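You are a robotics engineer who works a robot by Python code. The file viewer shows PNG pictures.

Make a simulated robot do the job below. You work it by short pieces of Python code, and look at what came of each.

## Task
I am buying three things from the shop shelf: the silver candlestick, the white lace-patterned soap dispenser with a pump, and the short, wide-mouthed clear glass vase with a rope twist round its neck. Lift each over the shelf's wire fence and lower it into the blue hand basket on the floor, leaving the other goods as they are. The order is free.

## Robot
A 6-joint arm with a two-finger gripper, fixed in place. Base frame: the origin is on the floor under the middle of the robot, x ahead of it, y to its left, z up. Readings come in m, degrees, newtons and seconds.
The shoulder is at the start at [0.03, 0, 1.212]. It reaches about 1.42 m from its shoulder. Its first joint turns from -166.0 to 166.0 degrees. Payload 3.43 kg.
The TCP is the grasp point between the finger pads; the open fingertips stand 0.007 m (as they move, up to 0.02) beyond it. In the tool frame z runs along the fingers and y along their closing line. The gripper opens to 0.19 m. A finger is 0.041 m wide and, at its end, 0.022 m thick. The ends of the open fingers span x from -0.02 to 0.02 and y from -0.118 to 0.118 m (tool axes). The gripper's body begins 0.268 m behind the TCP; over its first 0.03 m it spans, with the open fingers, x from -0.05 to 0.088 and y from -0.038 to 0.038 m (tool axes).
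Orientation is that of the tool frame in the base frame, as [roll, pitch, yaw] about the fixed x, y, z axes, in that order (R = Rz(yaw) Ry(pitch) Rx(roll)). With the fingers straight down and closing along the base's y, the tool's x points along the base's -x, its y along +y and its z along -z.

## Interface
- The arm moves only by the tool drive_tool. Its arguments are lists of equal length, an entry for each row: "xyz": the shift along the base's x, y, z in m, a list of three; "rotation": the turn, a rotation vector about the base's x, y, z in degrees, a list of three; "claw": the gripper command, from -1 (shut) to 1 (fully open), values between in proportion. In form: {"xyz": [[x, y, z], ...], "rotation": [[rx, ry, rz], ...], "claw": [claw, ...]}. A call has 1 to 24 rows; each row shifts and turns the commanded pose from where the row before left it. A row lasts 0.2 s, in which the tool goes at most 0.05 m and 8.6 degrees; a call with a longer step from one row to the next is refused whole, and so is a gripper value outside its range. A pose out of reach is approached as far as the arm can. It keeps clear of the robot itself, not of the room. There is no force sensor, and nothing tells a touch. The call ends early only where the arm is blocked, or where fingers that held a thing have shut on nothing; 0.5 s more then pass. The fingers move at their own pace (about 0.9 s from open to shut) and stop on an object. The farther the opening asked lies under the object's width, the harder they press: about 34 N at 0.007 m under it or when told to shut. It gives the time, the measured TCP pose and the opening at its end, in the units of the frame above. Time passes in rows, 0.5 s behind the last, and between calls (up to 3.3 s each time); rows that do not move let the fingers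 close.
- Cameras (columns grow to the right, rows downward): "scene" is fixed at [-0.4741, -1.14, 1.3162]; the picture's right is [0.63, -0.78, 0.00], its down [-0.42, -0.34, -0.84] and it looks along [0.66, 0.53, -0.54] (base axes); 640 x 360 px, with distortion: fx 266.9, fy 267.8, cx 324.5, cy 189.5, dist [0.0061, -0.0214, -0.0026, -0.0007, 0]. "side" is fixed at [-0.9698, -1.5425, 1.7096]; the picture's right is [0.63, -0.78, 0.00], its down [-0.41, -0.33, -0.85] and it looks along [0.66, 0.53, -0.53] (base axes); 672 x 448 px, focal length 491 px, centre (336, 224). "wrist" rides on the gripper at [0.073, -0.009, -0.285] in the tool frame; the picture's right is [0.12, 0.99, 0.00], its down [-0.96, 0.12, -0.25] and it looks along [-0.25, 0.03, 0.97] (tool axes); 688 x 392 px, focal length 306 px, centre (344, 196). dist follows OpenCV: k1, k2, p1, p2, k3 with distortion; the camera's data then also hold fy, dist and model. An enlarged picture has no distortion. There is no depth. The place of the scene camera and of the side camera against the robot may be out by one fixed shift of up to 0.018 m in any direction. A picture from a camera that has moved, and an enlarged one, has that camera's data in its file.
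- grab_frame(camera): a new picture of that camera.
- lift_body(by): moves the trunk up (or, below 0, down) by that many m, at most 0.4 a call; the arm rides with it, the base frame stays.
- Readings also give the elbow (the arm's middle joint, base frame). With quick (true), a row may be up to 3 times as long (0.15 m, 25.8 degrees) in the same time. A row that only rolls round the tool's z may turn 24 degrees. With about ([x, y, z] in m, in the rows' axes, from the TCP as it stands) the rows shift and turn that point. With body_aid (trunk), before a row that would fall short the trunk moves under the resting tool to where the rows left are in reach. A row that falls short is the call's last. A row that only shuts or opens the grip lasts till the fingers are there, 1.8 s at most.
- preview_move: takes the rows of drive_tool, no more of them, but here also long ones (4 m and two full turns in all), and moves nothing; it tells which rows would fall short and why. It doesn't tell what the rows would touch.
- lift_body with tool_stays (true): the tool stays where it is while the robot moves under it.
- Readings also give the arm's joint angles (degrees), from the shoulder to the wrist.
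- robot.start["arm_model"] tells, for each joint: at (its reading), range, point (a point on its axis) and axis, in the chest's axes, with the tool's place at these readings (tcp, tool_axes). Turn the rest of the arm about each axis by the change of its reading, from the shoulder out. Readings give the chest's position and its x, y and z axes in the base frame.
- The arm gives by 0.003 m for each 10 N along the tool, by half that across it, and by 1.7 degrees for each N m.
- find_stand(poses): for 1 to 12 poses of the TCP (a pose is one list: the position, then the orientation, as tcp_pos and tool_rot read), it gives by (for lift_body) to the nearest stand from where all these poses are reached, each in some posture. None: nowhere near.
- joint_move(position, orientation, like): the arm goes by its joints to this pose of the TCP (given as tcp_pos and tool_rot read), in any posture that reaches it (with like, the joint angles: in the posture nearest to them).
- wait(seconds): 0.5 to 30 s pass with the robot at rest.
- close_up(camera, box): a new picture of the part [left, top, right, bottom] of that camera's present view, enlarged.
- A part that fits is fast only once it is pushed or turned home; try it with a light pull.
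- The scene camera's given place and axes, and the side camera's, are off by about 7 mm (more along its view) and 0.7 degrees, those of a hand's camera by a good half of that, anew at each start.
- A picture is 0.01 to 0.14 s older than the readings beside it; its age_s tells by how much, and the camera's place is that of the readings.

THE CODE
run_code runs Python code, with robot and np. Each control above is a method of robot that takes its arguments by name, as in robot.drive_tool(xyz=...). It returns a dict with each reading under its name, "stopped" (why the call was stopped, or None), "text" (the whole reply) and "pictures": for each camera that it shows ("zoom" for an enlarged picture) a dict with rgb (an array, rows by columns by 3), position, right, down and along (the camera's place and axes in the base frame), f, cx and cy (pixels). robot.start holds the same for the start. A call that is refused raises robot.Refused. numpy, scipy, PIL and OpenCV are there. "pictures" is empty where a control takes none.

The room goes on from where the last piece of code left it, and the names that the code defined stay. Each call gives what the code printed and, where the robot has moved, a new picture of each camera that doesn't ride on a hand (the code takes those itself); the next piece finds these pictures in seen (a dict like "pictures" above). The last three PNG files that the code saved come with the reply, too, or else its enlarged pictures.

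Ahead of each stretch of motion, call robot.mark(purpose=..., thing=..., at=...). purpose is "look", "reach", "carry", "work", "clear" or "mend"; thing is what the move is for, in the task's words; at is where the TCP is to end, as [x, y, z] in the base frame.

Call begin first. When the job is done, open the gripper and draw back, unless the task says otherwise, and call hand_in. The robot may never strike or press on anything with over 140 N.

Request:
begin()

```text
The code runs in /workdir/runs/start0.
time: 0.0
tcp_pos: [0.2747, -0.5115, 1.256]
tool_rot: [-179.9, -0.1, -180.0]
opening: 0.19
joint angles: [64.4, 10.2, 0.0, 98.2, 0.0, 71.6, -64.4]
elbow: [0.0896, -0.1311, 1.7618]
trunk travel left (down, up): [-0.189, 0.251]
chest position: [0.0003, 0.0004, 1.2098]
chest axes: [[1.0, 0.0002, -0.0003], [-0.0002, 1.0, 0.0001], [0.0003, -0.0001, 1.0]]
at 0 s; pictures: scene, side
```

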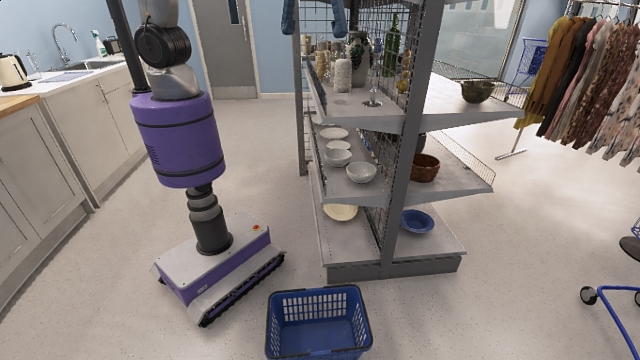

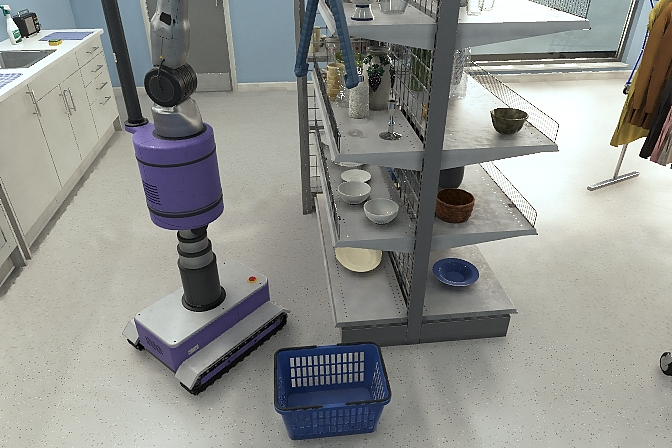

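```python
print(robot.start['text'])
print({k:v for k,v in robot.start.items() if k not in('pictures','text')})
for c,p in robot.start['pictures'].items():
    print(c,{k:v for k,v in p.items() if k!='rgb'})
from PIL import Image
def save(p,n): Image.fromarray(p['rgb']).save(n)
a=robot.close_up(camera='scene',box=[280,0,440,130]); save(a['pictures']['zoom'],'a.png')
b=robot.close_up(camera='side',box=[290,10,450,170]); save(b['pictures']['zoom'],'b.png')
w=robot.grab_frame(camera='wrist'); save(w['pictures']['wrist'],'w.png')
for x in (a,b,w):
    for c,p in x['pictures'].items(): print(c,p['rgb'].shape,{k:v for k,v in p.items() if k!='rgb'})
```

```text
time: 0.0
tcp_pos: [0.2747, -0.5115, 1.256]
tool_rot: [-179.9, -0.1, -180.0]
opening: 0.19
joint angles: [64.4, 10.2, 0.0, 98.2, 0.0, 71.6, -64.4]
elbow: [0.0896, -0.1311, 1.7618]
trunk travel left (down, up): [-0.189, 0.251]
chest position: [0.0003, 0.0004, 1.2098]
chest axes: [[1.0, 0.0002, -0.0003], [-0.0002, 1.0, 0.0001], [0.0003, -0.0001, 1.0]]
{'stopped': None, 'time': 0.0, 'tcp_pos': [0.2747, -0.5115, 1.256], 'tool_rot': [-179.9, -0.1, -180.0], 'opening': 0.19, 'joint angles': [64.4, 10.2, 0.0, 98.2, 0.0, 71.6, -64.4], 'elbow': [0.0896, -0.1311, 1.7618], 'trunk travel left (down, up)': [-0.189, 0.251], 'chest position': [0.0003, 0.0004, 1.2098], 'chest axes': [[1.0, 0.0002, -0.0003], [-0.0002, 1.0, 0.0001], [0.0003, -0.0001, 1.0]], 'arm_model': {'at': [64.41, 10.18, 0.0, 98.19, 0.0, 71.62, -64.42], 'range': [[-164.0, 164.0], [-84.0, 118.0], [0.0, 0.0], [2.0, 147.0], [-164.0, 164.0], [-115.0, 115.0], [-172.0, 172.0]], 'point': [[0.0297, 0.0001, -0.1765], [0.0296, 0.0001, 0.0015], [0.0426, -0.0272, 0.1698], [0.0921, -0.1307, 0.5546], [0.1547, -0.2613, 0.554], [0.2746, -0.5116, 0.4618], [0.2746, -0.5116, 0.3918]], 'axis':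 [[0.0003, -0.0001, -1.0], [0.9019, 0.432, 0.0003], [0.0, 0.0, 0.0], [0.9019, 0.432, 0.0003], [0.4101, -0.8559, -0.3151], [0.9019, 0.432, 0.0002], [0.0003, -0.0001, -1.0]], 'slides': [False, False, False, False, False, False, False], 'tcp': [0.2747, -0.5116, 0.0468], 'tool_axes': [[-1.0, -0.0003, -0.0003], [-0.0003, 1.0, -0.0001], [0.0003, -0.0001, -1.0]]}}
scene {'position': array([-0.4741, -1.14  ,  1.3162]), 'right': array([ 0.6271, -0.7789,  0.    ]), 'down': array([-0.4209, -0.3388, -0.8415]), 'along': array([ 0.6555,  0.5277, -0.5403]), 'f': 266.9, 'cx': 324.5, 'cy': 189.5, 'fy': 267.8, 'dist': array([ 0.0061, -0.0214, -0.0026, -0.0007,  0.    ]), 'model': 'radial', 'age_s': 0.037}
wrist {'position': array([ 0.201 , -0.5195,  1.5403]), 'right': array([-1.196e-01,  9.928e-01,  5.000e-04]), 'down': array([0.9622, 0.1158, 0.2463]), 'along': array([ 0.2444,  0.0299, -0.9692]), 'f': 306.5, 'cx': 344.0, 'cy': 196.0, 'age_s': 0.03}
side {'position': array([-0.9698, -1.5425,  1.7096]), 'right': array([ 0.6261, -0.7798,  0.    ]), 'down': array([-0.4104, -0.3295, -0.8503]), 'along': array([ 0.663 ,  0.5323, -0.5263]), 'f': 490.6, 'cx': 336.0, 'cy': 224.0, 'age_s': 0.05}
zoom (358, 640, 3) {'position': array([-0.4741, -1.14  ,  1.3162]), 'right': array([ 0.6271, -0.7789,  0.    ]), 'down': array([-0.4209, -0.3388, -0.8415]), 'along': array([ 0.6555,  0.5277, -0.5403]), 'f': 736.6, 'cx': 221.3, 'cy': 521.4, 'age_s': 0.037}
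zoom (448, 672, 3) {'position': array([-0.9698, -1.5425,  1.7096]), 'right': array([ 0.6261, -0.7798,  0.    ]), 'down': array([-0.4104, -0.3295, -0.8503]), 'along': array([ 0.663 ,  0.5323, -0.5263]), 'f': 1373.6, 'cx': 240.8, 'cy': 599.2, 'age_s': 0.05}
wrist (392, 688, 3) {'position': array([ 0.201 , -0.5195,  1.5403]), 'right': array([-1.196e-01,  9.928e-01,  5.000e-04]), 'down': array([0.9622, 0.1158, 0.2463]), 'along': array([ 0.2444,  0.0299, -0.9692]), 'f': 306.5, 'cx': 344.0, 'cy': 196.0, 'age_s': 0.03}
at 0 s; pictures: a.png, b.png, w.png
```

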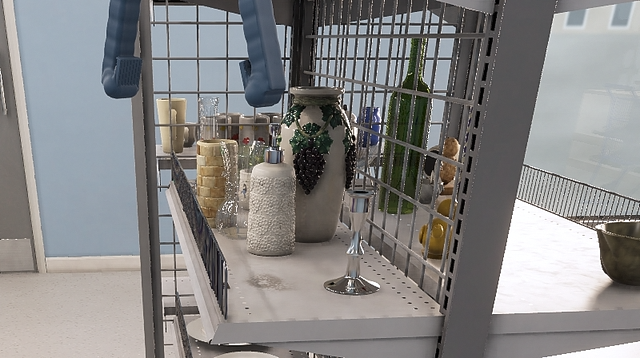

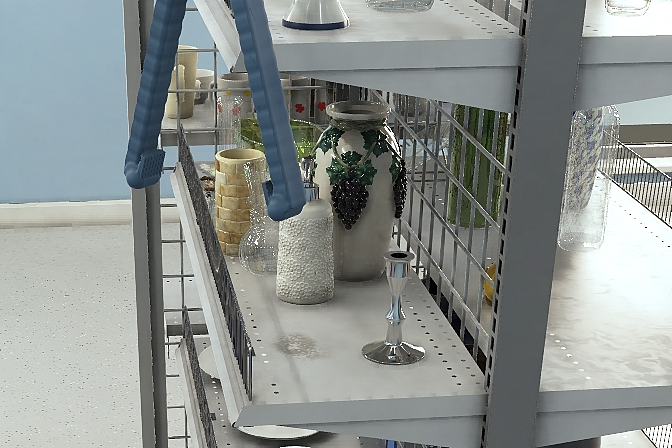

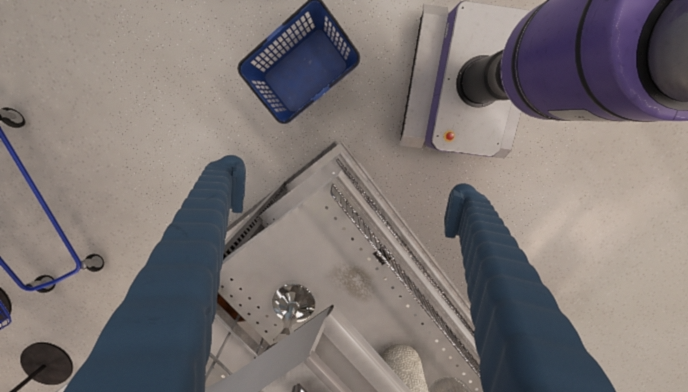

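```python
P0={'scene':robot.start['pictures']['scene'],'side':robot.start['pictures']['side'],'wrist':w['pictures']['wrist'],'za':a['pictures']['zoom'],'zb':b['pictures']['zoom']}
def zoom(cam,box,n):
    r=robot.close_up(camera=cam,box=box); p=r['pictures']['zoom']; save(p,n); return p
z1=zoom('scene',[305,30,365,95],'a.png')
z2=zoom('side',[310,40,400,120],'b.png')
z3=zoom('side',[300,0,450,60],'c.png')
```

```text
at 0 s; pictures: a.png, b.png, c.png
```

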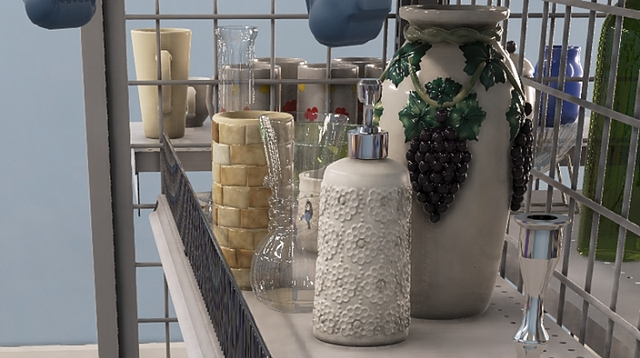

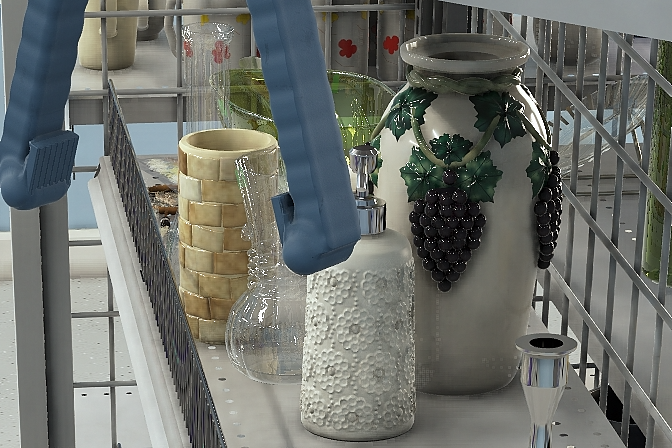

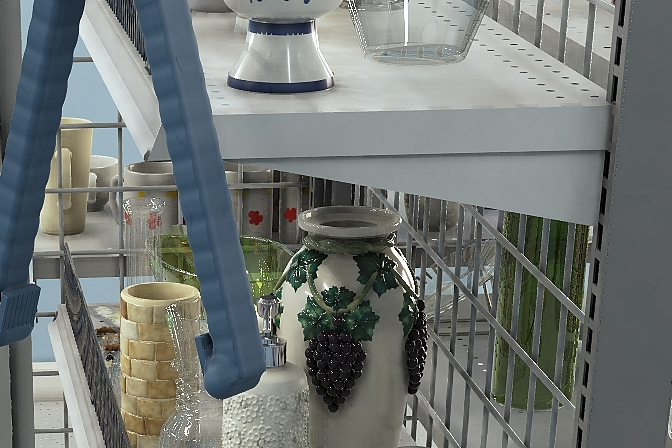

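```python
import cv2
def ray(p,uv):
    u,v=uv
    if 'dist' in p and p['dist'] is not None:
        K=np.array([[p['f'],0,p['cx']],[0,p.get('fy',p['f']),p['cy']],[0,0,1]])
        x,y=cv2.undistortPoints(np.array([[[u,v]]],float),K,np.array(p['dist'],float))[0,0]
    else:
        x=(u-p['cx'])/p['f']; y=(v-p['cy'])/p['f']
    d=np.array(p['right'])*x+np.array(p['down'])*y+np.array(p['along'])
    return np.array(p['position'],float),d/np.linalg.norm(d)
def tri(*obs):
    A=np.zeros((3,3));b=np.zeros(3);rs=[]
    for p,uv in obs:
        o,d=ray(p,uv);M=np.eye(3)-np.outer(d,d);A+=M;b+=M@o;rs.append((o,M))
    X=np.linalg.solve(A,b)
    return X,[round(float(np.linalg.norm(M@(X-o))),4) for o,M in rs]
def onz(p,uv,z):
    o,d=ray(p,uv);return o+d*(z-o[2])/d[2]
def proj(p,X):
    d=np.array(X,float)-p['position'];x=d@p['right'];y=d@p['down'];z=d@p['along']
    if 'dist' in p:
        K=np.array([[p['f'],0,p['cx']],[0,p.get('fy',p['f']),p['cy']],[0,0,1]])
        return cv2.projectPoints(np.array([[x,y,z]]),np.zeros(3),np.zeros(3),K,np.array(p['dist'],float))[0][0,0]
    return np.array([p['cx']+p['f']*x/z,p['cy']+p['f']*y/z])
np.set_printoptions(precision=4,suppress=True)
za,zb,W0=P0['za'],P0['zb'],P0['wrist']
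print('candle base',tri((za,(352,286)),(zb,(393,351)),(W0,(293,302))))
print('candle top',tri((za,(361,191)),(zb,(399,256))))
print('soap base',tri((za,(270,248)),(zb,(305,291))))
print('soap top',tri((z1,(369,80)),(z2,(364,147))))
print('shelf corner',tri((za,(222,322)),(zb,(247,404)),(W0,(331,183))))
print('shelf corner',tri((za,(222,322)),(zb,(247,404))))
print('shelf back corner',tri((za,(443,316)),(zb,(487,395))))
print('stain',tri((za,(267,281)),(zb,(299,345)),(W0,(353,282))))
print('grape top',tri((z1,(455,12)),(z2,(464,48))))
print('bask top',tri((z1,(252,116)),(z2,(228,141))))
zw=zoom('wrist',[200,130,500,392],'a.png')
zk=zoom('wrist',[220,0,380,130],'b.png')
zk2=zoom('side',[260,330,410,445],'c.png')
```

```text
candle base (array([ 0.5621, -0.576 ,  1.0034]), [0.0074, 0.0062, 0.0018])
candle top (array([ 0.5496, -0.5825,  1.1414]), [0.0072, 0.0072])
soap base (array([ 0.6471, -0.3583,  1.0169]), [0.0078, 0.0078])
soap top (array([ 0.6566, -0.3517,  1.2108]), [0.007, 0.007])
shelf corner (array([ 0.3102, -0.5229,  0.9974]), [0.0106, 0.0049, 0.0087])
shelf corner (array([ 0.2516, -0.5643,  1.0234]), [0.0057, 0.0057])
shelf back corner (array([ 0.5533, -0.732 ,  0.9854]), [0.0075, 0.0075])
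stain (array([ 0.5001, -0.4612,  1.0045]), [0.0102, 0.0062, 0.0059])
grape top (array([ 0.8027, -0.3368,  1.2534]), [0.0061, 0.0061])
bask top (array([ 0.7437, -0.1567,  1.1673]), [0.0066, 0.0066])
at 0 s; pictures: a.png, b.png, c.png
```

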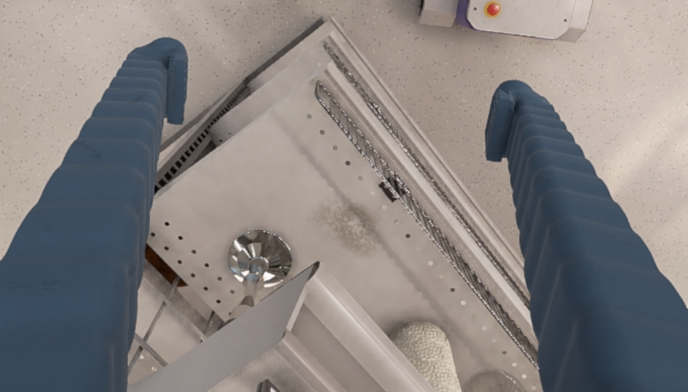

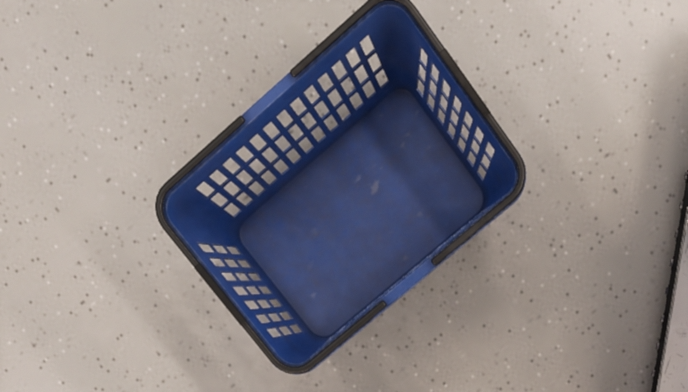

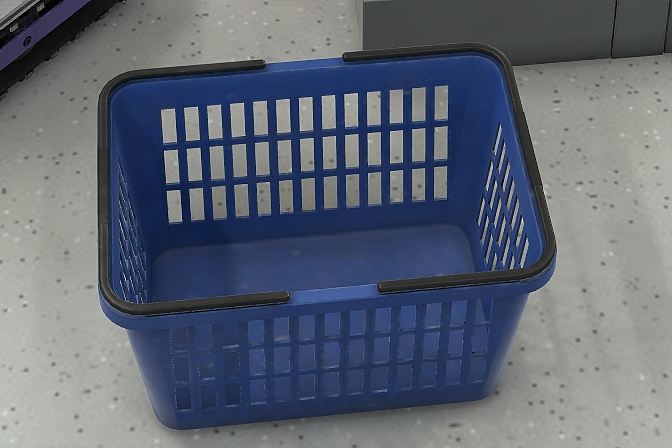

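```python
for n,uv in dict(h1=(308,116),h2=(322,132),h3=(335,147),h4=(348,163),h8=(408,236),h12=(465,305),h15=(498,344),end1=(318,68),end2=(160,190),bk1=(167,224),bk2=(219,292),bk3=(152,235),fence0=(318,95),fence1=(535,370)).items():
    print(n,onz(zw,uv,1.0))
# basket
print('handle ends')
for u1,u2 in [((242,121),(378,287)),((293,73),(290,297)),((386,304),(343,57)),((433,261),(266,65))]:
    print(tri((zk,u1),(zk2,u2)))
for uv in [(157,200),(290,374),(526,180),(395,-5)]:print(onz(zk,uv,0.24))
for uv in [(238,228),(318,338),(486,203),(400,88)]:print(onz(zk,uv,0.01))
print('upper shelf corner',tri((zw,(318,263)),(z3,(146,159))))
print('lower shelf corner',tri((zw,(328,64)),(zb,(234,425)),(za,(210,343))))
for uv in [(247,404),(487,395),(176,165)]: print(onz(zb,uv,1.0))
print(tri((zb,(180,120)),(za,(172,152))))
print('fence top',tri((zb,(252,350)),(za,(227,265)),(zw,(317,88))))
```

```text
h1 [ 0.363  -0.5331  1.    ]
h2 [ 0.3814 -0.5137  1.    ]
h3 [ 0.3991 -0.4954  1.    ]
h4 [ 0.4183 -0.4766  1.    ]
h8 [ 0.5109 -0.3851  1.    ]
h12 [ 0.6061 -0.2907  1.    ]
h15 [ 0.6635 -0.2325  1.    ]
end1 [ 0.3021 -0.5275  1.    ]
end2 [ 0.4838 -0.7109  1.    ]
bk1 [ 0.5311 -0.7005  1.    ]
bk2 [ 0.6257 -0.6272  1.    ]
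bk3 [ 0.5496 -0.7196  1.    ]
fence0 [ 0.3351 -0.5239  1.    ]
fence1 [ 0.7008 -0.1707  1.    ]
handle ends
(array([-0.0527, -0.8513,  0.2472]), [0.0004, 0.0004])
(array([-0.1137, -0.7931,  0.2473]), [0.003, 0.003])
(array([ 0.1487, -0.6478,  0.2484]), [0.0006, 0.0006])
(array([ 0.0882, -0.5924,  0.2496]), [0.0021, 0.0021])
[ 0.054  -0.9586  0.24  ]
[ 0.255 -0.77   0.24 ]
[-0.0279 -0.4817  0.24  ]
[-0.2204 -0.6723  0.24  ]
[ 0.0536 -0.91    0.01  ]
[ 0.2032 -0.7738  0.01  ]
[-0.0284 -0.532   0.01  ]
[-0.1727 -0.6797  0.01  ]
upper shelf corner (array([ 0.2948, -0.5138,  1.4006]), [0.0004, 0.0004])
lower shelf corner (array([ 0.2964, -0.5114,  0.9689]), [0.0067, 0.0048, 0.0097])
[ 0.2975 -0.5351  1.    ]
[ 0.5141 -0.759   1.    ]
[1.1332 0.3127 1.    ]
(array([1.1233, 0.3014, 1.0891]), [0.0082, 0.0082])
fence top (array([ 0.3095, -0.5259,  1.0722]), [0.0077, 0.0072, 0.0008])
at 0 s; pictures: none, as the robot has not moved
```

```python
z4=zoom('scene',[300,110,410,230],'a.png')
z5=zoom('side',[330,0,442,40],'b.png')
z6=zoom('wrist',[250,320,480,392],'c.png')
```

```text
at 0 s; pictures: a.png, b.png, c.png
```

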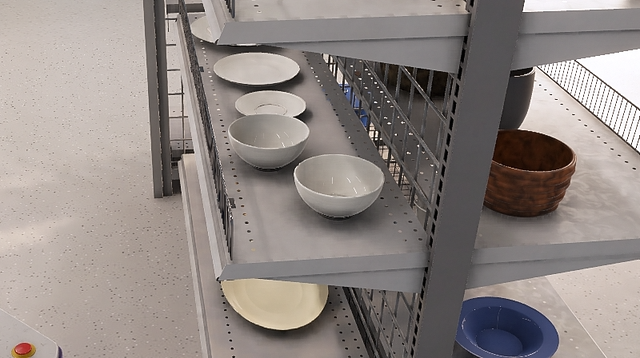

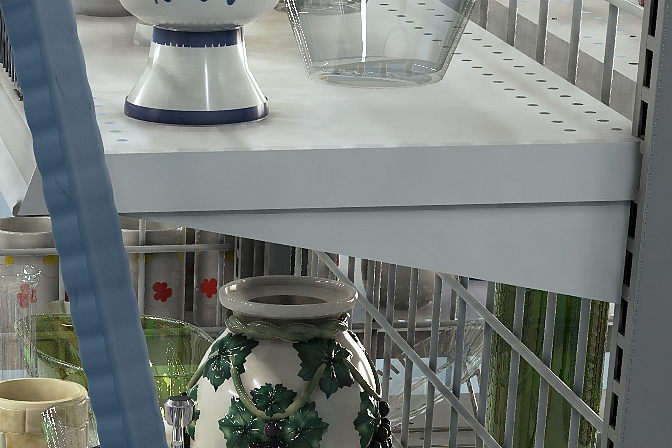

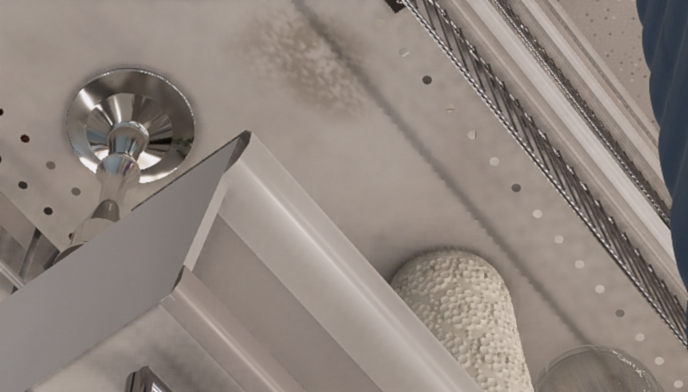

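```python
from scipy.spatial.transform import Rotation as Rot, Slerp
from scipy.optimize import least_squares
AM=robot.start['arm_model']
C0=np.array([0.302,-0.528,0]); S=np.array([1,1,0])/2**.5; D=np.array([1,-1,0])/2**.5; Z=np.array([0,0,1.])
def B(s,d,z): return C0+s*S+d*D+z*Z
def SH(X): X=np.array(X)-C0; return np.array([X@S,X@D,X[2]])
def fk(q,cz=1.2098):
    R=np.eye(3);t=np.zeros(3);pts=[]
    for i in range(7):
        p=np.array(AM['point'][i]);a=np.array(AM['axis'][i]);pts.append(R@p+t+[0,0,cz])
        if np.linalg.norm(a)<.5: continue
        Ri=Rot.from_rotvec(a/np.linalg.norm(a)*np.radians(q[i]-AM['at'][i])).as_matrix()
        t=t+R@(p-Ri@p);R=R@Ri
    return R@np.array(AM['tcp'])+t+[0,0,cz],R@np.array(AM['tool_axes']).T,pts
idx=[0,1,3,4,5,6]
lo=np.array([AM['range'][i][0] for i in idx]);hi=np.array([AM['range'][i][1] for i in idx])
def ik(X,R,q0,cz=1.2098):
    def full(v): q=np.zeros(7);q[idx]=v;return q
    def f(v):
        p,Rr,_=fk(full(v),cz);return np.r_[p-X,0.3*Rot.from_matrix(Rr@R.T).as_rotvec()]
    r=least_squares(f,np.clip(np.array(q0,float)[idx],lo+.01,hi-.01),bounds=(lo,hi))
    return full(r.x),np.linalg.norm(r.fun)
def toolR(az,pitch,roll=0):
    # az: heading of fingers, pitch: below horizontal; roll 0 = camera below / toward robot
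    a=np.radians(az);p=np.radians(pitch)
    z=np.array([np.cos(a)*np.cos(p),np.sin(a)*np.cos(p),-np.sin(p)]);y=np.array([-np.sin(a),np.cos(a),0]);x=np.cross(y,z)
    return np.c_[x,y,z]@Rot.from_euler('z',roll,degrees=True).as_matrix()
q0=robot.start['joint angles']
for n,X in dict(candle=(0.56,-0.577,1.0),soap=(0.65,-0.355,1.0),grape=(0.80,-0.337,1),bask=(0.744,-0.157,1),tcp=(0.2747,-0.5115,1.256),upper=(0.2948,-0.5138,1.4),sh=(0.03,0,1.2),basket=(0.018,-0.721,0)).items(): print(n,SH(X))
print('soap on z',SH(onz(za,(270,248),1.0)),SH(onz(zb,(305,291),1.0)),SH(onz(z6,(447,305),1.0)))
print('candle on z',SH(onz(za,(352,287),1.0)),SH(onz(zb,(393,352),1.0)),SH(onz(z6,(131,126),1.0)))
print('top glass',SH(onz(z5,(375,72),1.43)),'blue',SH(onz(z5,(196,110),1.43)),'corner',SH(onz(z5,(640,141),1.43)))
for (s,d,z) in [(0.148,0.217,1.08),(0.148,-0.1,1.22),(0.36,0.12,1.1),(0.36,-0.1,1.22)]:
  for pitch in (20,35,45):
    q,e=ik(B(s,d,z),toolR(-45,pitch),[50,0,0,130,0,-20,0]);print(s,d,z,pitch,q.round(0),round(e,4))
```

```text
candle [0.1478 0.2171 1.    ]
soap [0.3684 0.1237 1.    ]
grape [0.4872 0.2171 1.    ]
bask [0.5749 0.0502 1.    ]
tcp [-0.0076 -0.031   1.256 ]
upper [ 0.0049 -0.0151  1.4   ]
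sh [ 0.181  -0.5657  1.2   ]
basket [-0.3373 -0.0643  0.    ]
soap on z [0.4457 0.1304 1.    ] [0.4084 0.1389 1.    ] [0.401  0.1396 1.    ]
candle on z [0.1655 0.2149 1.    ] [0.1462 0.2227 1.    ] [0.1543 0.2221 1.    ]
top glass [0.2471 0.2258 1.43  ] blue [0.1264 0.0987 1.43  ] corner [0.0048 0.3182 1.43  ]
0.148 0.217 1.08 20 [ 50.  35.   0. 147.  -5. -72.  -0.] 0.0
0.148 0.217 1.08 35 [ 49.  24.   0. 139.  -6. -37.   2.] 0.0
0.148 0.217 1.08 45 [ 49.  21.   0. 130. -10. -16.   7.] 0.0
0.148 -0.1 1.22 20 [ 67. -23.   0. 147.  67.  22. -81.] 0.1305
0.148 -0.1 1.22 35 [ 58. -23.   0. 147.  41.  16. -50.] 0.0682
0.148 -0.1 1.22 45 [ 55. -22.   0. 147.  27.  16. -34.] 0.0267
0.36 0.12 1.1 20 [ 11.  29.   0. 147.  39. -64.  -4.] 0.0336
0.36 0.12 1.1 35 [ 18.  19.   0. 145.  35. -41. -12.] 0.0
0.36 0.12 1.1 45 [ 20.  15.   0. 137.  52. -22. -32.] 0.0
0.36 -0.1 1.22 20 [-21.  -1.   0. 147. -83.  60. 136.] 0.0868
0.36 -0.1 1.22 35 [ -9. -11.   0. 147. -77.  42. 115.] 0.0378
0.36 -0.1 1.22 45 [ -1. -14.   0. 147. -70.  33. 103.] 0.0015
at 0 s; pictures: none, as the robot has not moved
```

```python
for cz in (1.025,1.08):
  print('cz',cz)
  for (s,d,z,az,pitch) in [(0.152,0.22,1.10,-45,35),(0.152,0.1,1.18,-45,35),(0.152,-0.07,1.30,-45,35),(0.152,-0.09,1.22,-45,35),(0.40,0.138,1.11,-45,35),(0.40,0.138,1.11,-45,43),(0.40,-0.09,1.25,-45,43),(0.40,-0.09,1.25,-30,43),(-0.337,0.04,0.11,-45,37),(-0.337,0.04,0.5,-45,37),(-0.337,-0.06,0.9,-45,37),(-0.337,-0.06,1.2,-45,37),(-0.1,-0.09,1.22,-45,37),(-0.337,-0.06,0.05,-45,125)]:
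    q,e=ik(B(s,d,z),toolR(az,pitch),[50,0,0,130,0,-20,0],cz);print(s,d,z,az,pitch,q.round(0),round(e,4))
```

```text
cz 1.025
0.152 0.22 1.1 -45 35 [ 49.   5.   0. 127. -25.  -7.  22.] 0.0
0.152 0.1 1.18 -45 35 [ 50. -11.   0. 131.  39.   7. -42.] 0.0
0.152 -0.07 1.3 -45 35 [ 55. -33.   0. 128.  16.  32. -20.] 0.0
0.152 -0.09 1.22 -45 35 [ 57. -35.   0. 139.  25.  23. -30.] 0.0
0.4 0.138 1.11 -45 35 [ 14.   2.   0. 128.  87. -25. -68.] 0.0
0.4 0.138 1.11 -45 43 [ 16.   3.   0. 121. -59.  24.  77.] 0.0
0.4 -0.09 1.25 -45 43 [ -7. -20.   0. 122. -45.  54.  71.] 0.0
0.4 -0.09 1.25 -30 43 [  7. -25.   0. 125. -27.  39.  37.] 0.0
-0.337 0.04 0.11 -45 37 [107. 110.   0.  67. -64. -52.   3.] 0.0
-0.337 0.04 0.5 -45 37 [107.  70.   0. 111. -61. -54.  -1.] 0.0
-0.337 -0.06 0.9 -45 37 [116.  28.   0. 124. -94. -49.  36.] 0.0
-0.337 -0.06 1.2 -45 37 [ 116.    9.    0.  105.   59.   62. -100.] 0.0
-0.1 -0.09 1.22 -45 37 [108. -15.   0. 127.  59.  56. -93.] 0.0
-0.337 -0.06 0.05 -45 125 [ 80. 118.   0.  17. -20.  66. -25.] 0.0624
cz 1.08
0.152 0.22 1.1 -45 35 [ 49.   9.   0. 131. -12. -15.   9.] 0.0
0.152 0.1 1.18 -45 35 [ 50.  -8.   0. 137. -49.  -6.  46.] 0.0
0.152 -0.07 1.3 -45 35 [ 55. -33.   0. 135.  21.  25. -25.] 0.0
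0.152 -0.09 1.22 -45 35 [ 57. -33.   0. 146.  38.  16. -44.] 0.0
0.4 0.138 1.11 -45 35 [ 14.   6.   0. 133.  70. -27. -49.] 0.0
0.4 0.138 1.11 -45 43 [ 16.   6.   0. 125. 104. -21. -84.] 0.0
0.4 -0.09 1.25 -45 43 [ -7. -19.   0. 129. -50.  49.  78.] 0.0
0.4 -0.09 1.25 -30 43 [  7. -24.   0. 132. -32.  32.  44.] 0.0
-0.337 0.04 0.11 -45 37 [107. 117.   0.  55. -67. -50.   9.] 0.0
-0.337 0.04 0.5 -45 37 [107.  75.   0. 107. -60. -54.  -3.] 0.0
-0.337 -0.06 0.9 -45 37 [116.  33.   0. 126. -88. -49.  27.] 0.0
-0.337 -0.06 1.2 -45 37 [ 116.   11.    0.  110.   63.   58. -107.] 0.0
-0.1 -0.09 1.22 -45 37 [ 108.  -12.    0.  133.   65.   52. -102.] 0.0
-0.337 -0.06 0.05 -45 125 [ 81. 118.   0.  23. -21.  57. -23.] 0.0853
at 0 s; pictures: none, as the robot has not moved
```

```python
BOX={'b3':([0,-.02,.96],[1.2,.32,1.0]),'f3':([.005,-.002,1.0],[1.2,.022,1.082]),'b4':([0,-.018,1.396],[1.2,.32,1.435]),'f4':([0.005,-.002,1.43],[1.2,.022,1.515]),
     'b2':([0,-.02,.53],[1.2,.32,.66]),'back':([0,.31,0],[1.2,.38,1.9]),'b1':([0,-.03,0],[1.2,.7,.16])}
def grip_pts(w):
    P=[]
    for t in np.linspace(0,1,28):
        for sg in(-1,1):
            y=sg*((w/2+.016)*(1-t)+.026*t)
            for dx in(-.02,0,.02):
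                for dy in(-.014,.014): P.append([dx,y+dy,0.015-.283*t])
    for z in np.arange(-.268,-.47,-.01):
        xm=.095 if z>-.325 else .06
        for x in np.linspace(-.05 if z>-.3 else -.06,xm,9):
            for y in(-.05,0,.05): P.append([x,y,z])
    return np.array(P)
def clear(X,R,w):
    P=grip_pts(w)@R.T+X-C0; P=np.c_[P@S,P@D,P[:,2]]
    out={}
    for k,(a,b) in BOX.items():
        out[k]=np.linalg.norm(np.maximum(0,np.maximum(np.array(a)-P,P-np.array(b))),axis=1).min()
    k=min(out,key=out.get);return k,round(out[k],3)
st={'X':np.array(robot.start['tcp_pos']),'R':Rot.from_euler('xyz',robot.start['tool_rot'],degrees=True).as_matrix(),'w':0.19,'q':robot.start['joint angles'],'cz':1.2098}
def upd(r):
    st['X']=np.array(r['tcp_pos']);st['R']=Rot.from_euler('xyz',r['tool_rot'],degrees=True).as_matrix();st['q']=r['joint angles'];st['cz']=r['chest position'][2]
    z=st['R'][:,2]
    print('t',r['time'],'stopped',r['stopped'],'sdz',SH(st['X']),'az %.1f pitch %.1f'%(np.degrees(np.arctan2(z[1],z[0])),np.degrees(np.arcsin(-z[2]))),'open',r['opening'],'q',r['joint angles'],'cz',st['cz'])
from scipy.ndimage import gaussian_filter1d
def plan(way,v=0.04,wv=6.5,sm=0.9,start=None):
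    # way: list of (X,R,w[,speed factor]); gives smooth poses, one per row
    s0=start or (st['X'],st['R'],st['w'])
    pts=[s0]+list(way);T=[0]
    for a,b in zip(pts,pts[1:]):
        k=b[3] if len(b)>3 else 1
        T.append(T[-1]+max(np.linalg.norm(b[0]-a[0])/v,np.degrees(Rot.from_matrix(b[1]@a[1].T).magnitude())/wv,1e-3)/k)
    T=np.array(T);pad=1.6*sm;dt=.02
    t=np.arange(-4*sm-.1,T[-1]+4*sm+.1,dt)
    V=np.array([np.r_[p[0],Rot.from_matrix(p[1]@s0[1].T).as_rotvec(),p[2]] for p in pts])
    F=np.array([np.interp(t,T,V[:,i]) for i in range(7)]).T
    sl=Slerp(T,Rot.from_matrix([p[1]@s0[1].T for p in pts]));F[:,3:6]=sl(np.clip(t,0,T[-1])).as_rotvec()
    F=gaussian_filter1d(F,sm/dt,axis=0,mode='nearest',truncate=1.6)
    n=int(np.ceil(T[-1]+2*pad));ts=np.linspace(-pad,T[-1]+pad,n+1)[1:]
    G=np.array([np.interp(ts,t,F[:,i]) for i in range(7)]).T;G[-1]=V[-1]
    return [(g[:3],Rot.from_rotvec(g[3:6]).as_matrix()@s0[1],g[6]) for g in G]
def rows(ps,start=None):
    X,R=start or (st['X'],st['R']);o=dict(xyz=[],rotation=[],claw=[])
    for x,r,w in ps:
        o['xyz'].append((x-X).tolist());o['rotation'].append(Rot.from_matrix(r@R.T).as_rotvec(degrees=True).tolist());o['claw'].append(float(np.clip(w/.095-1,-1,1)));X,R=x,r
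    return o
def check(ps,q=None,cz=None,every=1):
    q=st['q'] if q is None else q
    for i,(x,r,w) in enumerate(ps):
        qn,e=ik(x,r,q,cz or st['cz']);dq=np.abs(qn-q).max();q=qn
        if i%every==0 or i==len(ps)-1 or e>1e-3: print(i,SH(x).round(3),'w%.3f'%w,q.round(0),'dq%.0f'%dq,'e%.3f'%e,clear(x,r,w))
    return q
def go(ps):
    n=int(np.ceil(len(ps)/24));k=int(np.ceil(len(ps)/n));prev=None
    for i in range(0,len(ps),k):
        r=robot.drive_tool(**rows(ps[i:i+k],prev));prev=ps[i:i+k][-1][:2];st['w']=ps[i:i+k][-1][2]
        upd(r)
        if r['stopped']: print(r['text']);break
    return r
def along(X,R,back): return X-R[:,2]*back
print(clear(st['X'],st['R'],.19))
ps=plan([(B(-0.025,-0.085,1.262),toolR(-3,80),0.19),(B(0.03,-0.125,1.29),toolR(-15,42),0.12)])
check(ps,cz=1.025)
```

```text
('f4', np.float64(0.009))
0 [-0.009 -0.035  1.256] w0.190 [ 65.  10.   0.  74.   0.  96. -65.] dq24 e0.000 ('f4', np.float64(0.01))
1 [-0.014 -0.051  1.258] w0.190 [ 68.   7.   0.  77.   3.  94. -67.] dq3 e0.000 ('f4', np.float64(0.029))
2 [-0.019 -0.074  1.262] w0.188 [ 74.   4.   0.  82.   8.  91. -70.] dq5 e0.000 ('b4', np.float64(0.062))
3 [-0.017 -0.089  1.266] w0.180 [ 79.   0.   0.  86.  14.  89. -74.] dq6 e0.000 ('b4', np.float64(0.08))
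4 [-0.009 -0.097  1.27 ] w0.170 [ 83.  -3.   0.  91.  20.  86. -77.] dq6 e0.000 ('b4', np.float64(0.089))
5 [-0.    -0.103  1.275] w0.159 [ 88.  -5.   0.  95.  26.  85. -81.] dq6 e0.000 ('b4', np.float64(0.096))
6 [ 0.008 -0.109  1.279] w0.148 [ 93.  -8.   0. 100.  33.  83. -85.] dq6 e0.000 ('b4', np.float64(0.102))
7 [ 0.017 -0.115  1.283] w0.137 [ 98. -10.   0. 104.  39.  83. -90.] dq6 e0.000 ('b4', np.float64(0.107))
8 [ 0.025 -0.121  1.287] w0.127 [102. -12.   0. 109.  45.  83. -94.] dq6 e0.000 ('b4', np.float64(0.11))
9 [ 0.029 -0.124  1.289] w0.121 [105. -12.   0. 111.  48.  84. -97.] dq3 e0.000 ('b4', np.float64(0.111))
10 [ 0.03  -0.125  1.29 ] w0.120 [105. -13.   0. 112.  48.  84. -97.] dq1 e0.000 ('b4', np.float64(0.111))
at 0 s; pictures: none, as the robot has not moved
```

```python
X1=B(0.075,-0.105,1.31);R1=toolR(-27,42)
ps=plan([(B(-0.012,-0.085,1.265),toolR(-4,81),0.19),(X1,R1,0.13)])
check(ps,cz=1.025)
robot.mark(purpose='reach',thing='silver candlestick',at=X1.tolist())
r=robot.lift_body(by=-0.185,tool_stays=True);upd(r)
ps=plan([(B(-0.012,-0.085,1.265),toolR(-4,81),0.19),(X1,R1,0.13)])
pv=robot.preview_move(**rows(ps));print(pv['text'])
```

```text
0 [-0.008 -0.035  1.257] w0.190 [ 65.  10.   0.  74.   0.  96. -65.] dq24 e0.000 ('f4', np.float64(0.01))
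1 [-0.009 -0.051  1.259] w0.190 [ 67.   7.   0.  77.   3.  94. -66.] dq3 e0.000 ('f4', np.float64(0.028))
2 [-0.008 -0.073  1.264] w0.188 [ 72.   3.   0.  82.   7.  92. -68.] dq5 e0.000 ('b4', np.float64(0.05))
3 [-0.001 -0.086  1.27 ] w0.183 [ 76.  -1.   0.  86.  12.  89. -69.] dq5 e0.000 ('b4', np.float64(0.063))
4 [ 0.01  -0.09   1.276] w0.175 [ 79.  -4.   0.  90.  17.  85. -69.] dq5 e0.000 ('b4', np.float64(0.069))
5 [ 0.022 -0.093  1.283] w0.167 [ 81.  -7.   0.  95.  22.  82. -70.] dq5 e0.000 ('b4', np.float64(0.073))
6 [ 0.034 -0.096  1.289] w0.158 [ 84. -10.   0.  99.  27.  79. -71.] dq5 e0.000 ('b4', np.float64(0.077))
7 [ 0.046 -0.098  1.295] w0.150 [ 87. -14.   0. 104.  32.  76. -73.] dq5 e0.000 ('b4', np.float64(0.08))
8 [ 0.057 -0.101  1.301] w0.142 [ 91. -17.   0. 109.  38.  74. -75.] dq6 e0.000 ('b4', np.float64(0.082))
9 [ 0.068 -0.103  1.306] w0.135 [ 93. -20.   0. 113.  43.  72. -77.] dq5 e0.000 ('b4', np.float64(0.083))
10 [ 0.074 -0.105  1.309] w0.131 [ 95. -21.   0. 115.  46.  71. -78.] dq3 e0.000 ('b4', np.float64(0.084))
11 [ 0.075 -0.105  1.31 ] w0.130 [ 95. -22.   0. 116.  47.  71. -78.] dq1 e0.000 ('b4', np.float64(0.084))
t 3.1 stopped None sdz [-0.0077 -0.0308  1.2576] az -116.6 pitch 89.8 open 0.19 q [64.4, 10.1, 0.0, 73.8, 0.0, 96.0, -64.4] cz 1.0292
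would fall short: row 6, 7, 8, 9, 10, 11 (row 6: the arm would meet the robot's body; short by 0.007 m and 3.0 degrees; no clear posture reaches the last pose from here; it does with the tool turned by [2.0, -13.0, 8.0] degrees about the base axes; with body_aid the robot looks for a place from which the rows are in reach)
at 3 s; pictures: scene, side
```

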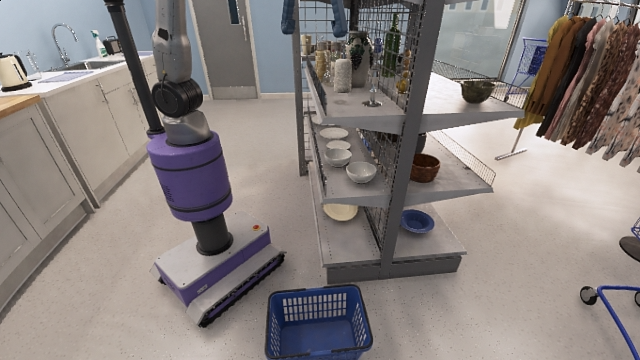

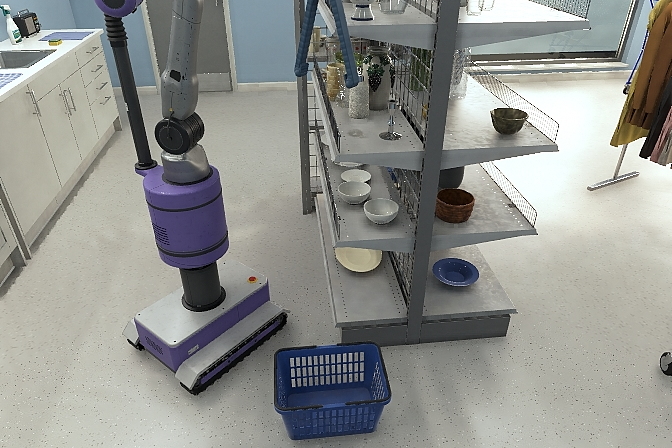

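```python
import re
def jprev(qs):
    ps=[(*fk(q,st['cz'])[:2],0.1) for q in qs]
    t=robot.preview_move(**rows(ps))['text'];return t
qc=np.array(st['q'])
for j1 in (-30,-15,0,10,20,30,40,50,60,70,80,90,100,110,120,130):
    qa=np.array([j1,25,0,70,0,70,0.]);qs=[qc+(qa-qc)*k/3 for k in (1,2,3)]
    j2s=list(np.arange(12,-40,-2.5))
    for j2 in j2s: qs.append(np.array([j1,j2,0,90-j2*.7,0,60,0.]))
    t=jprev(qs);m=re.search(r'\(row (\d+): ([^;]*); ([^;]*)',t)
    print(j1,(qs[int(m.group(1))-1][1],m.group(2),m.group(3)) if m else t)
```

```text
-30 every row is in reach
-15 every row is in reach
0 every row is in reach
10 (np.float64(-8.0), "the arm would meet the robot's body", 'short by 0.015 m and 1.0 degrees')
20 (np.float64(-8.0), "the arm would meet the robot's body", 'short by 0.019 m and 1.0 degrees')
30 (np.float64(-8.0), "the arm would meet the robot's body", 'short by 0.022 m and 1.0 degrees')
40 (np.float64(-8.0), "the arm would meet the robot's body", 'short by 0.022 m and 1.0 degrees')
50 (np.float64(-8.0), "the arm would meet the robot's body", 'short by 0.023 m and 1.0 degrees')
60 (np.float64(-8.0), "the arm would meet the robot's body", 'short by 0.023 m and 1.0 degrees')
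70 (np.float64(-8.0), "the arm would meet the robot's body", 'short by 0.023 m and 1.0 degrees')
80 (np.float64(-8.0), "the arm would meet the robot's body", 'short by 0.023 m and 1.0 degrees')
90 (np.float64(-8.0), "the arm would meet the robot's body", 'short by 0.022 m and 1.0 degrees')
100 (np.float64(-8.0), "the arm would meet the robot's body", 'short by 0.019 m and 1.0 degrees')
110 (np.float64(-8.0), "the arm would meet the robot's body", 'short by 0.012 m and 0.0 degrees')
120 (np.float64(-10.5), "the arm would meet the robot's body", 'short by 0.016 m and 1.0 degrees')
130 every row is in reach
at 3 s; pictures: scene, side
```

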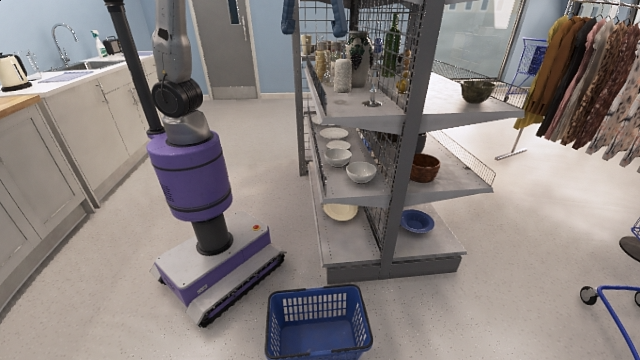

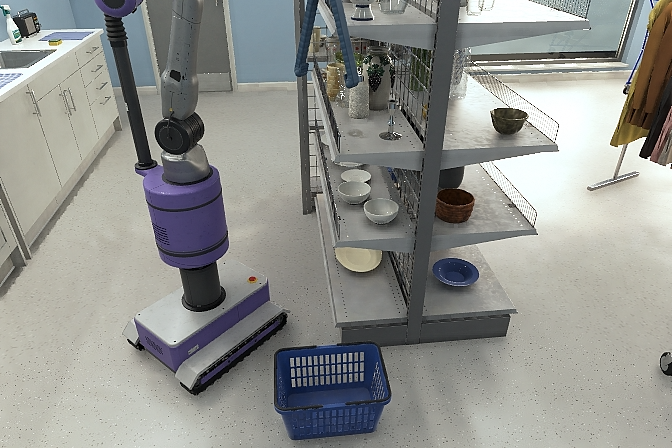

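```python
X1=B(-0.005,-0.04,1.24);R1=toolR(-14,32)
ps=plan([(B(-0.018,-0.05,1.255),toolR(-2,78),0.19),(X1,R1,0.13)])
check(ps)
pv=robot.preview_move(**rows(ps));print(pv['text'])
if 'every row' in pv['text']:
    robot.mark(purpose='reach',thing='silver candlestick',at=X1.tolist())
    go(ps)
    W1=robot.grab_frame(camera='wrist')['pictures']['wrist']
    Image.fromarray(W1['rgb']).rotate(180).resize((1376,784),Image.LANCZOS).save('w.png')
```

```text
0 [-0.008 -0.032  1.257] w0.190 [ 65.  10.   0.  75.   0.  95. -65.] dq1 e0.000 ('f4', np.float64(0.011))
1 [-0.011 -0.036  1.257] w0.190 [ 67.   8.   0.  77.   3.  94. -66.] dq3 e0.000 ('f4', np.float64(0.016))
2 [-0.014 -0.043  1.256] w0.189 [ 71.   6.   0.  80.   8.  91. -70.] dq5 e0.000 ('f4', np.float64(0.039))
3 [-0.016 -0.048  1.254] w0.186 [ 76.   4.   0.  84.  14.  88. -73.] dq6 e0.000 ('b4', np.float64(0.063))
4 [-0.016 -0.048  1.252] w0.179 [ 80.   2.   0.  88.  20.  84. -77.] dq6 e0.000 ('b4', np.float64(0.074))
5 [-0.014 -0.047  1.25 ] w0.172 [ 84.   1.   0.  92.  26.  81. -81.] dq6 e0.000 ('b4', np.float64(0.083))
6 [-0.012 -0.046  1.248] w0.164 [ 88.  -1.   0.  97.  32.  79. -86.] dq6 e0.000 ('b4', np.float64(0.092))
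7 [-0.011 -0.044  1.247] w0.156 [ 92.  -2.   0. 101.  38.  77. -91.] dq6 e0.000 ('b4', np.float64(0.102))
8 [-0.009 -0.043  1.245] w0.149 [ 96.  -2.   0. 106.  45.  76. -97.] dq7 e0.000 ('b4', np.float64(0.111))
9 [-0.007 -0.042  1.243] w0.141 [  99.   -3.    0.  111.   52.   76. -103.] dq6 e0.000 ('b4', np.float64(0.12))
10 [-0.006 -0.041  1.241] w0.134 [ 102.   -3.    0.  115.   57.   76. -108.] dq5 e0.000 ('b4', np.float64(0.127))
11 [-0.005 -0.04   1.24 ] w0.131 [ 103.   -2.    0.  117.   60.   77. -111.] dq3 e0.000 ('b4', np.float64(0.13))
12 [-0.005 -0.04   1.24 ] w0.130 [ 104.   -2.    0.  117.   61.   77. -112.] dq1 e0.000 ('b4', np.float64(0.131))
every row is in reach
t 6.7 stopped None sdz [-0.005  -0.0394  1.2385] az -13.7 pitch 31.8 open 0.1307 q [103.7, -2.2, 0.0, 117.4, 60.7, 77.0, -111.5] cz 1.0292
at 7 s; pictures: scene, side, w.png
```

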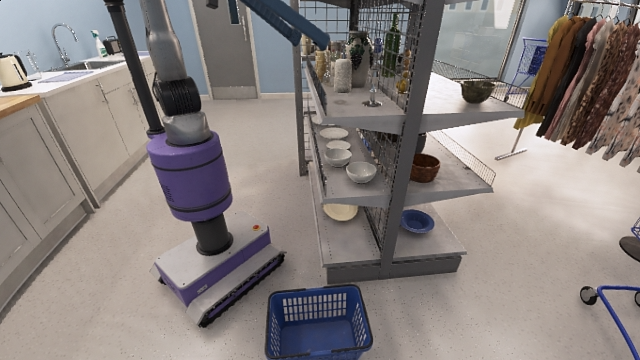

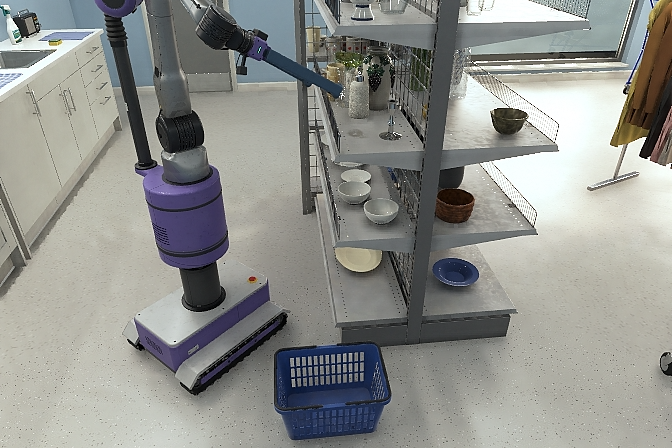

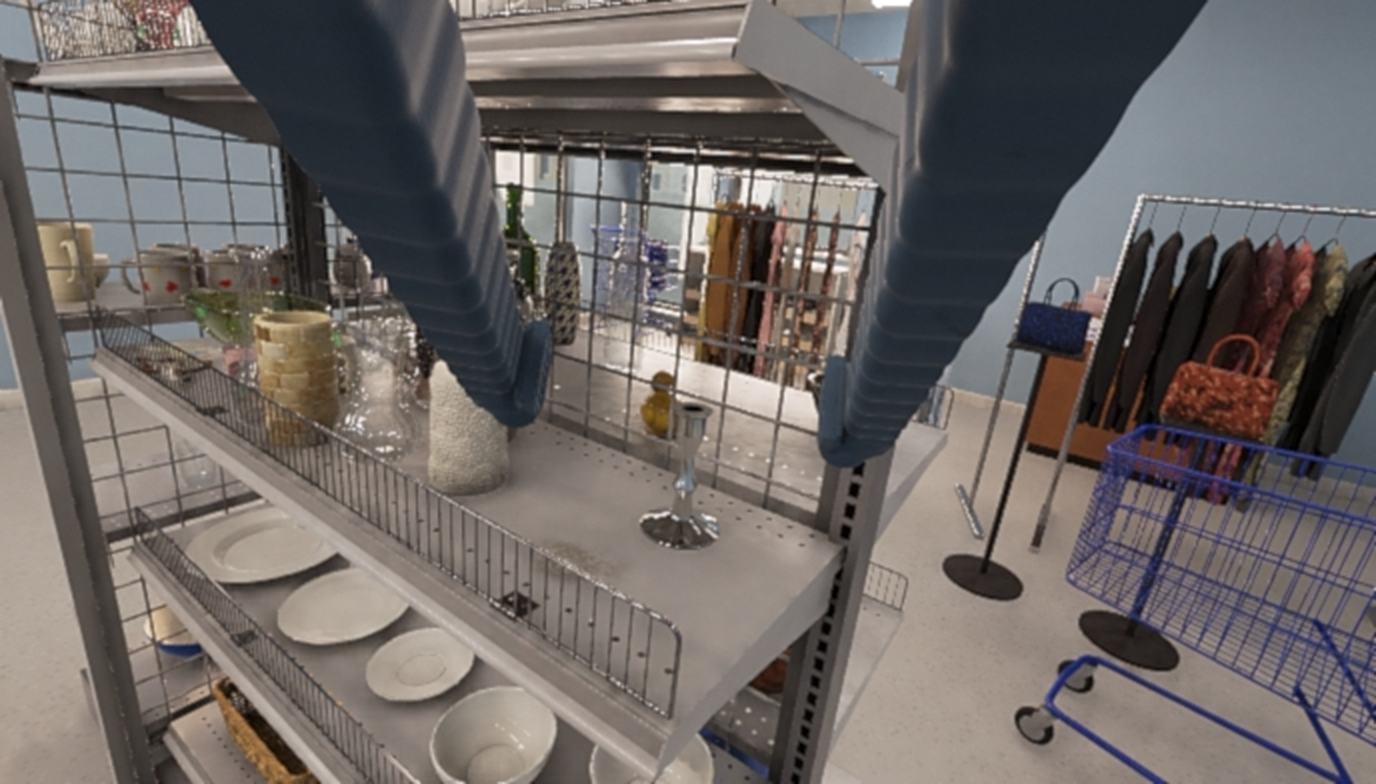

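```python
def flip(p):
    q=dict(p);h,w_=p['rgb'].shape[:2];q['rgb']=p['rgb'][::-1,::-1].copy();q['right']=-p['right'];q['down']=-p['down'];q['cx']=w_-p['cx'];q['cy']=h-p['cy'];return q
def up(p,k=2):
    q=dict(p);h,w_=p['rgb'].shape[:2];q['rgb']=np.array(Image.fromarray(p['rgb']).resize((w_*k,h*k),Image.LANCZOS));q['f']=p['f']*k;q['cx']=p['cx']*k;q['cy']=p['cy']*k;return q
def wz(box,n):
    # box in the upright, doubled wrist picture
    l,t,r,b=box
    p=robot.close_up(camera='wrist',box=[int(688-r/2),int(392-b/2),int(688-l/2),int(392-t/2)])['pictures']['zoom'];p=up(flip(p));save(p,n);return p
def wf(n='w.png'):
    p=up(flip(robot.grab_frame(camera='wrist')['pictures']['wrist']));save(p,n);return p
W1u=up(flip(W1))
g1=wz([130,240,510,480],'a.png')
c1=wz([560,385,800,565],'b.png')
s1=zoom('side',[170,0,360,120],'c.png')
```

```text
at 7 s; pictures: a.png, b.png, c.png
```

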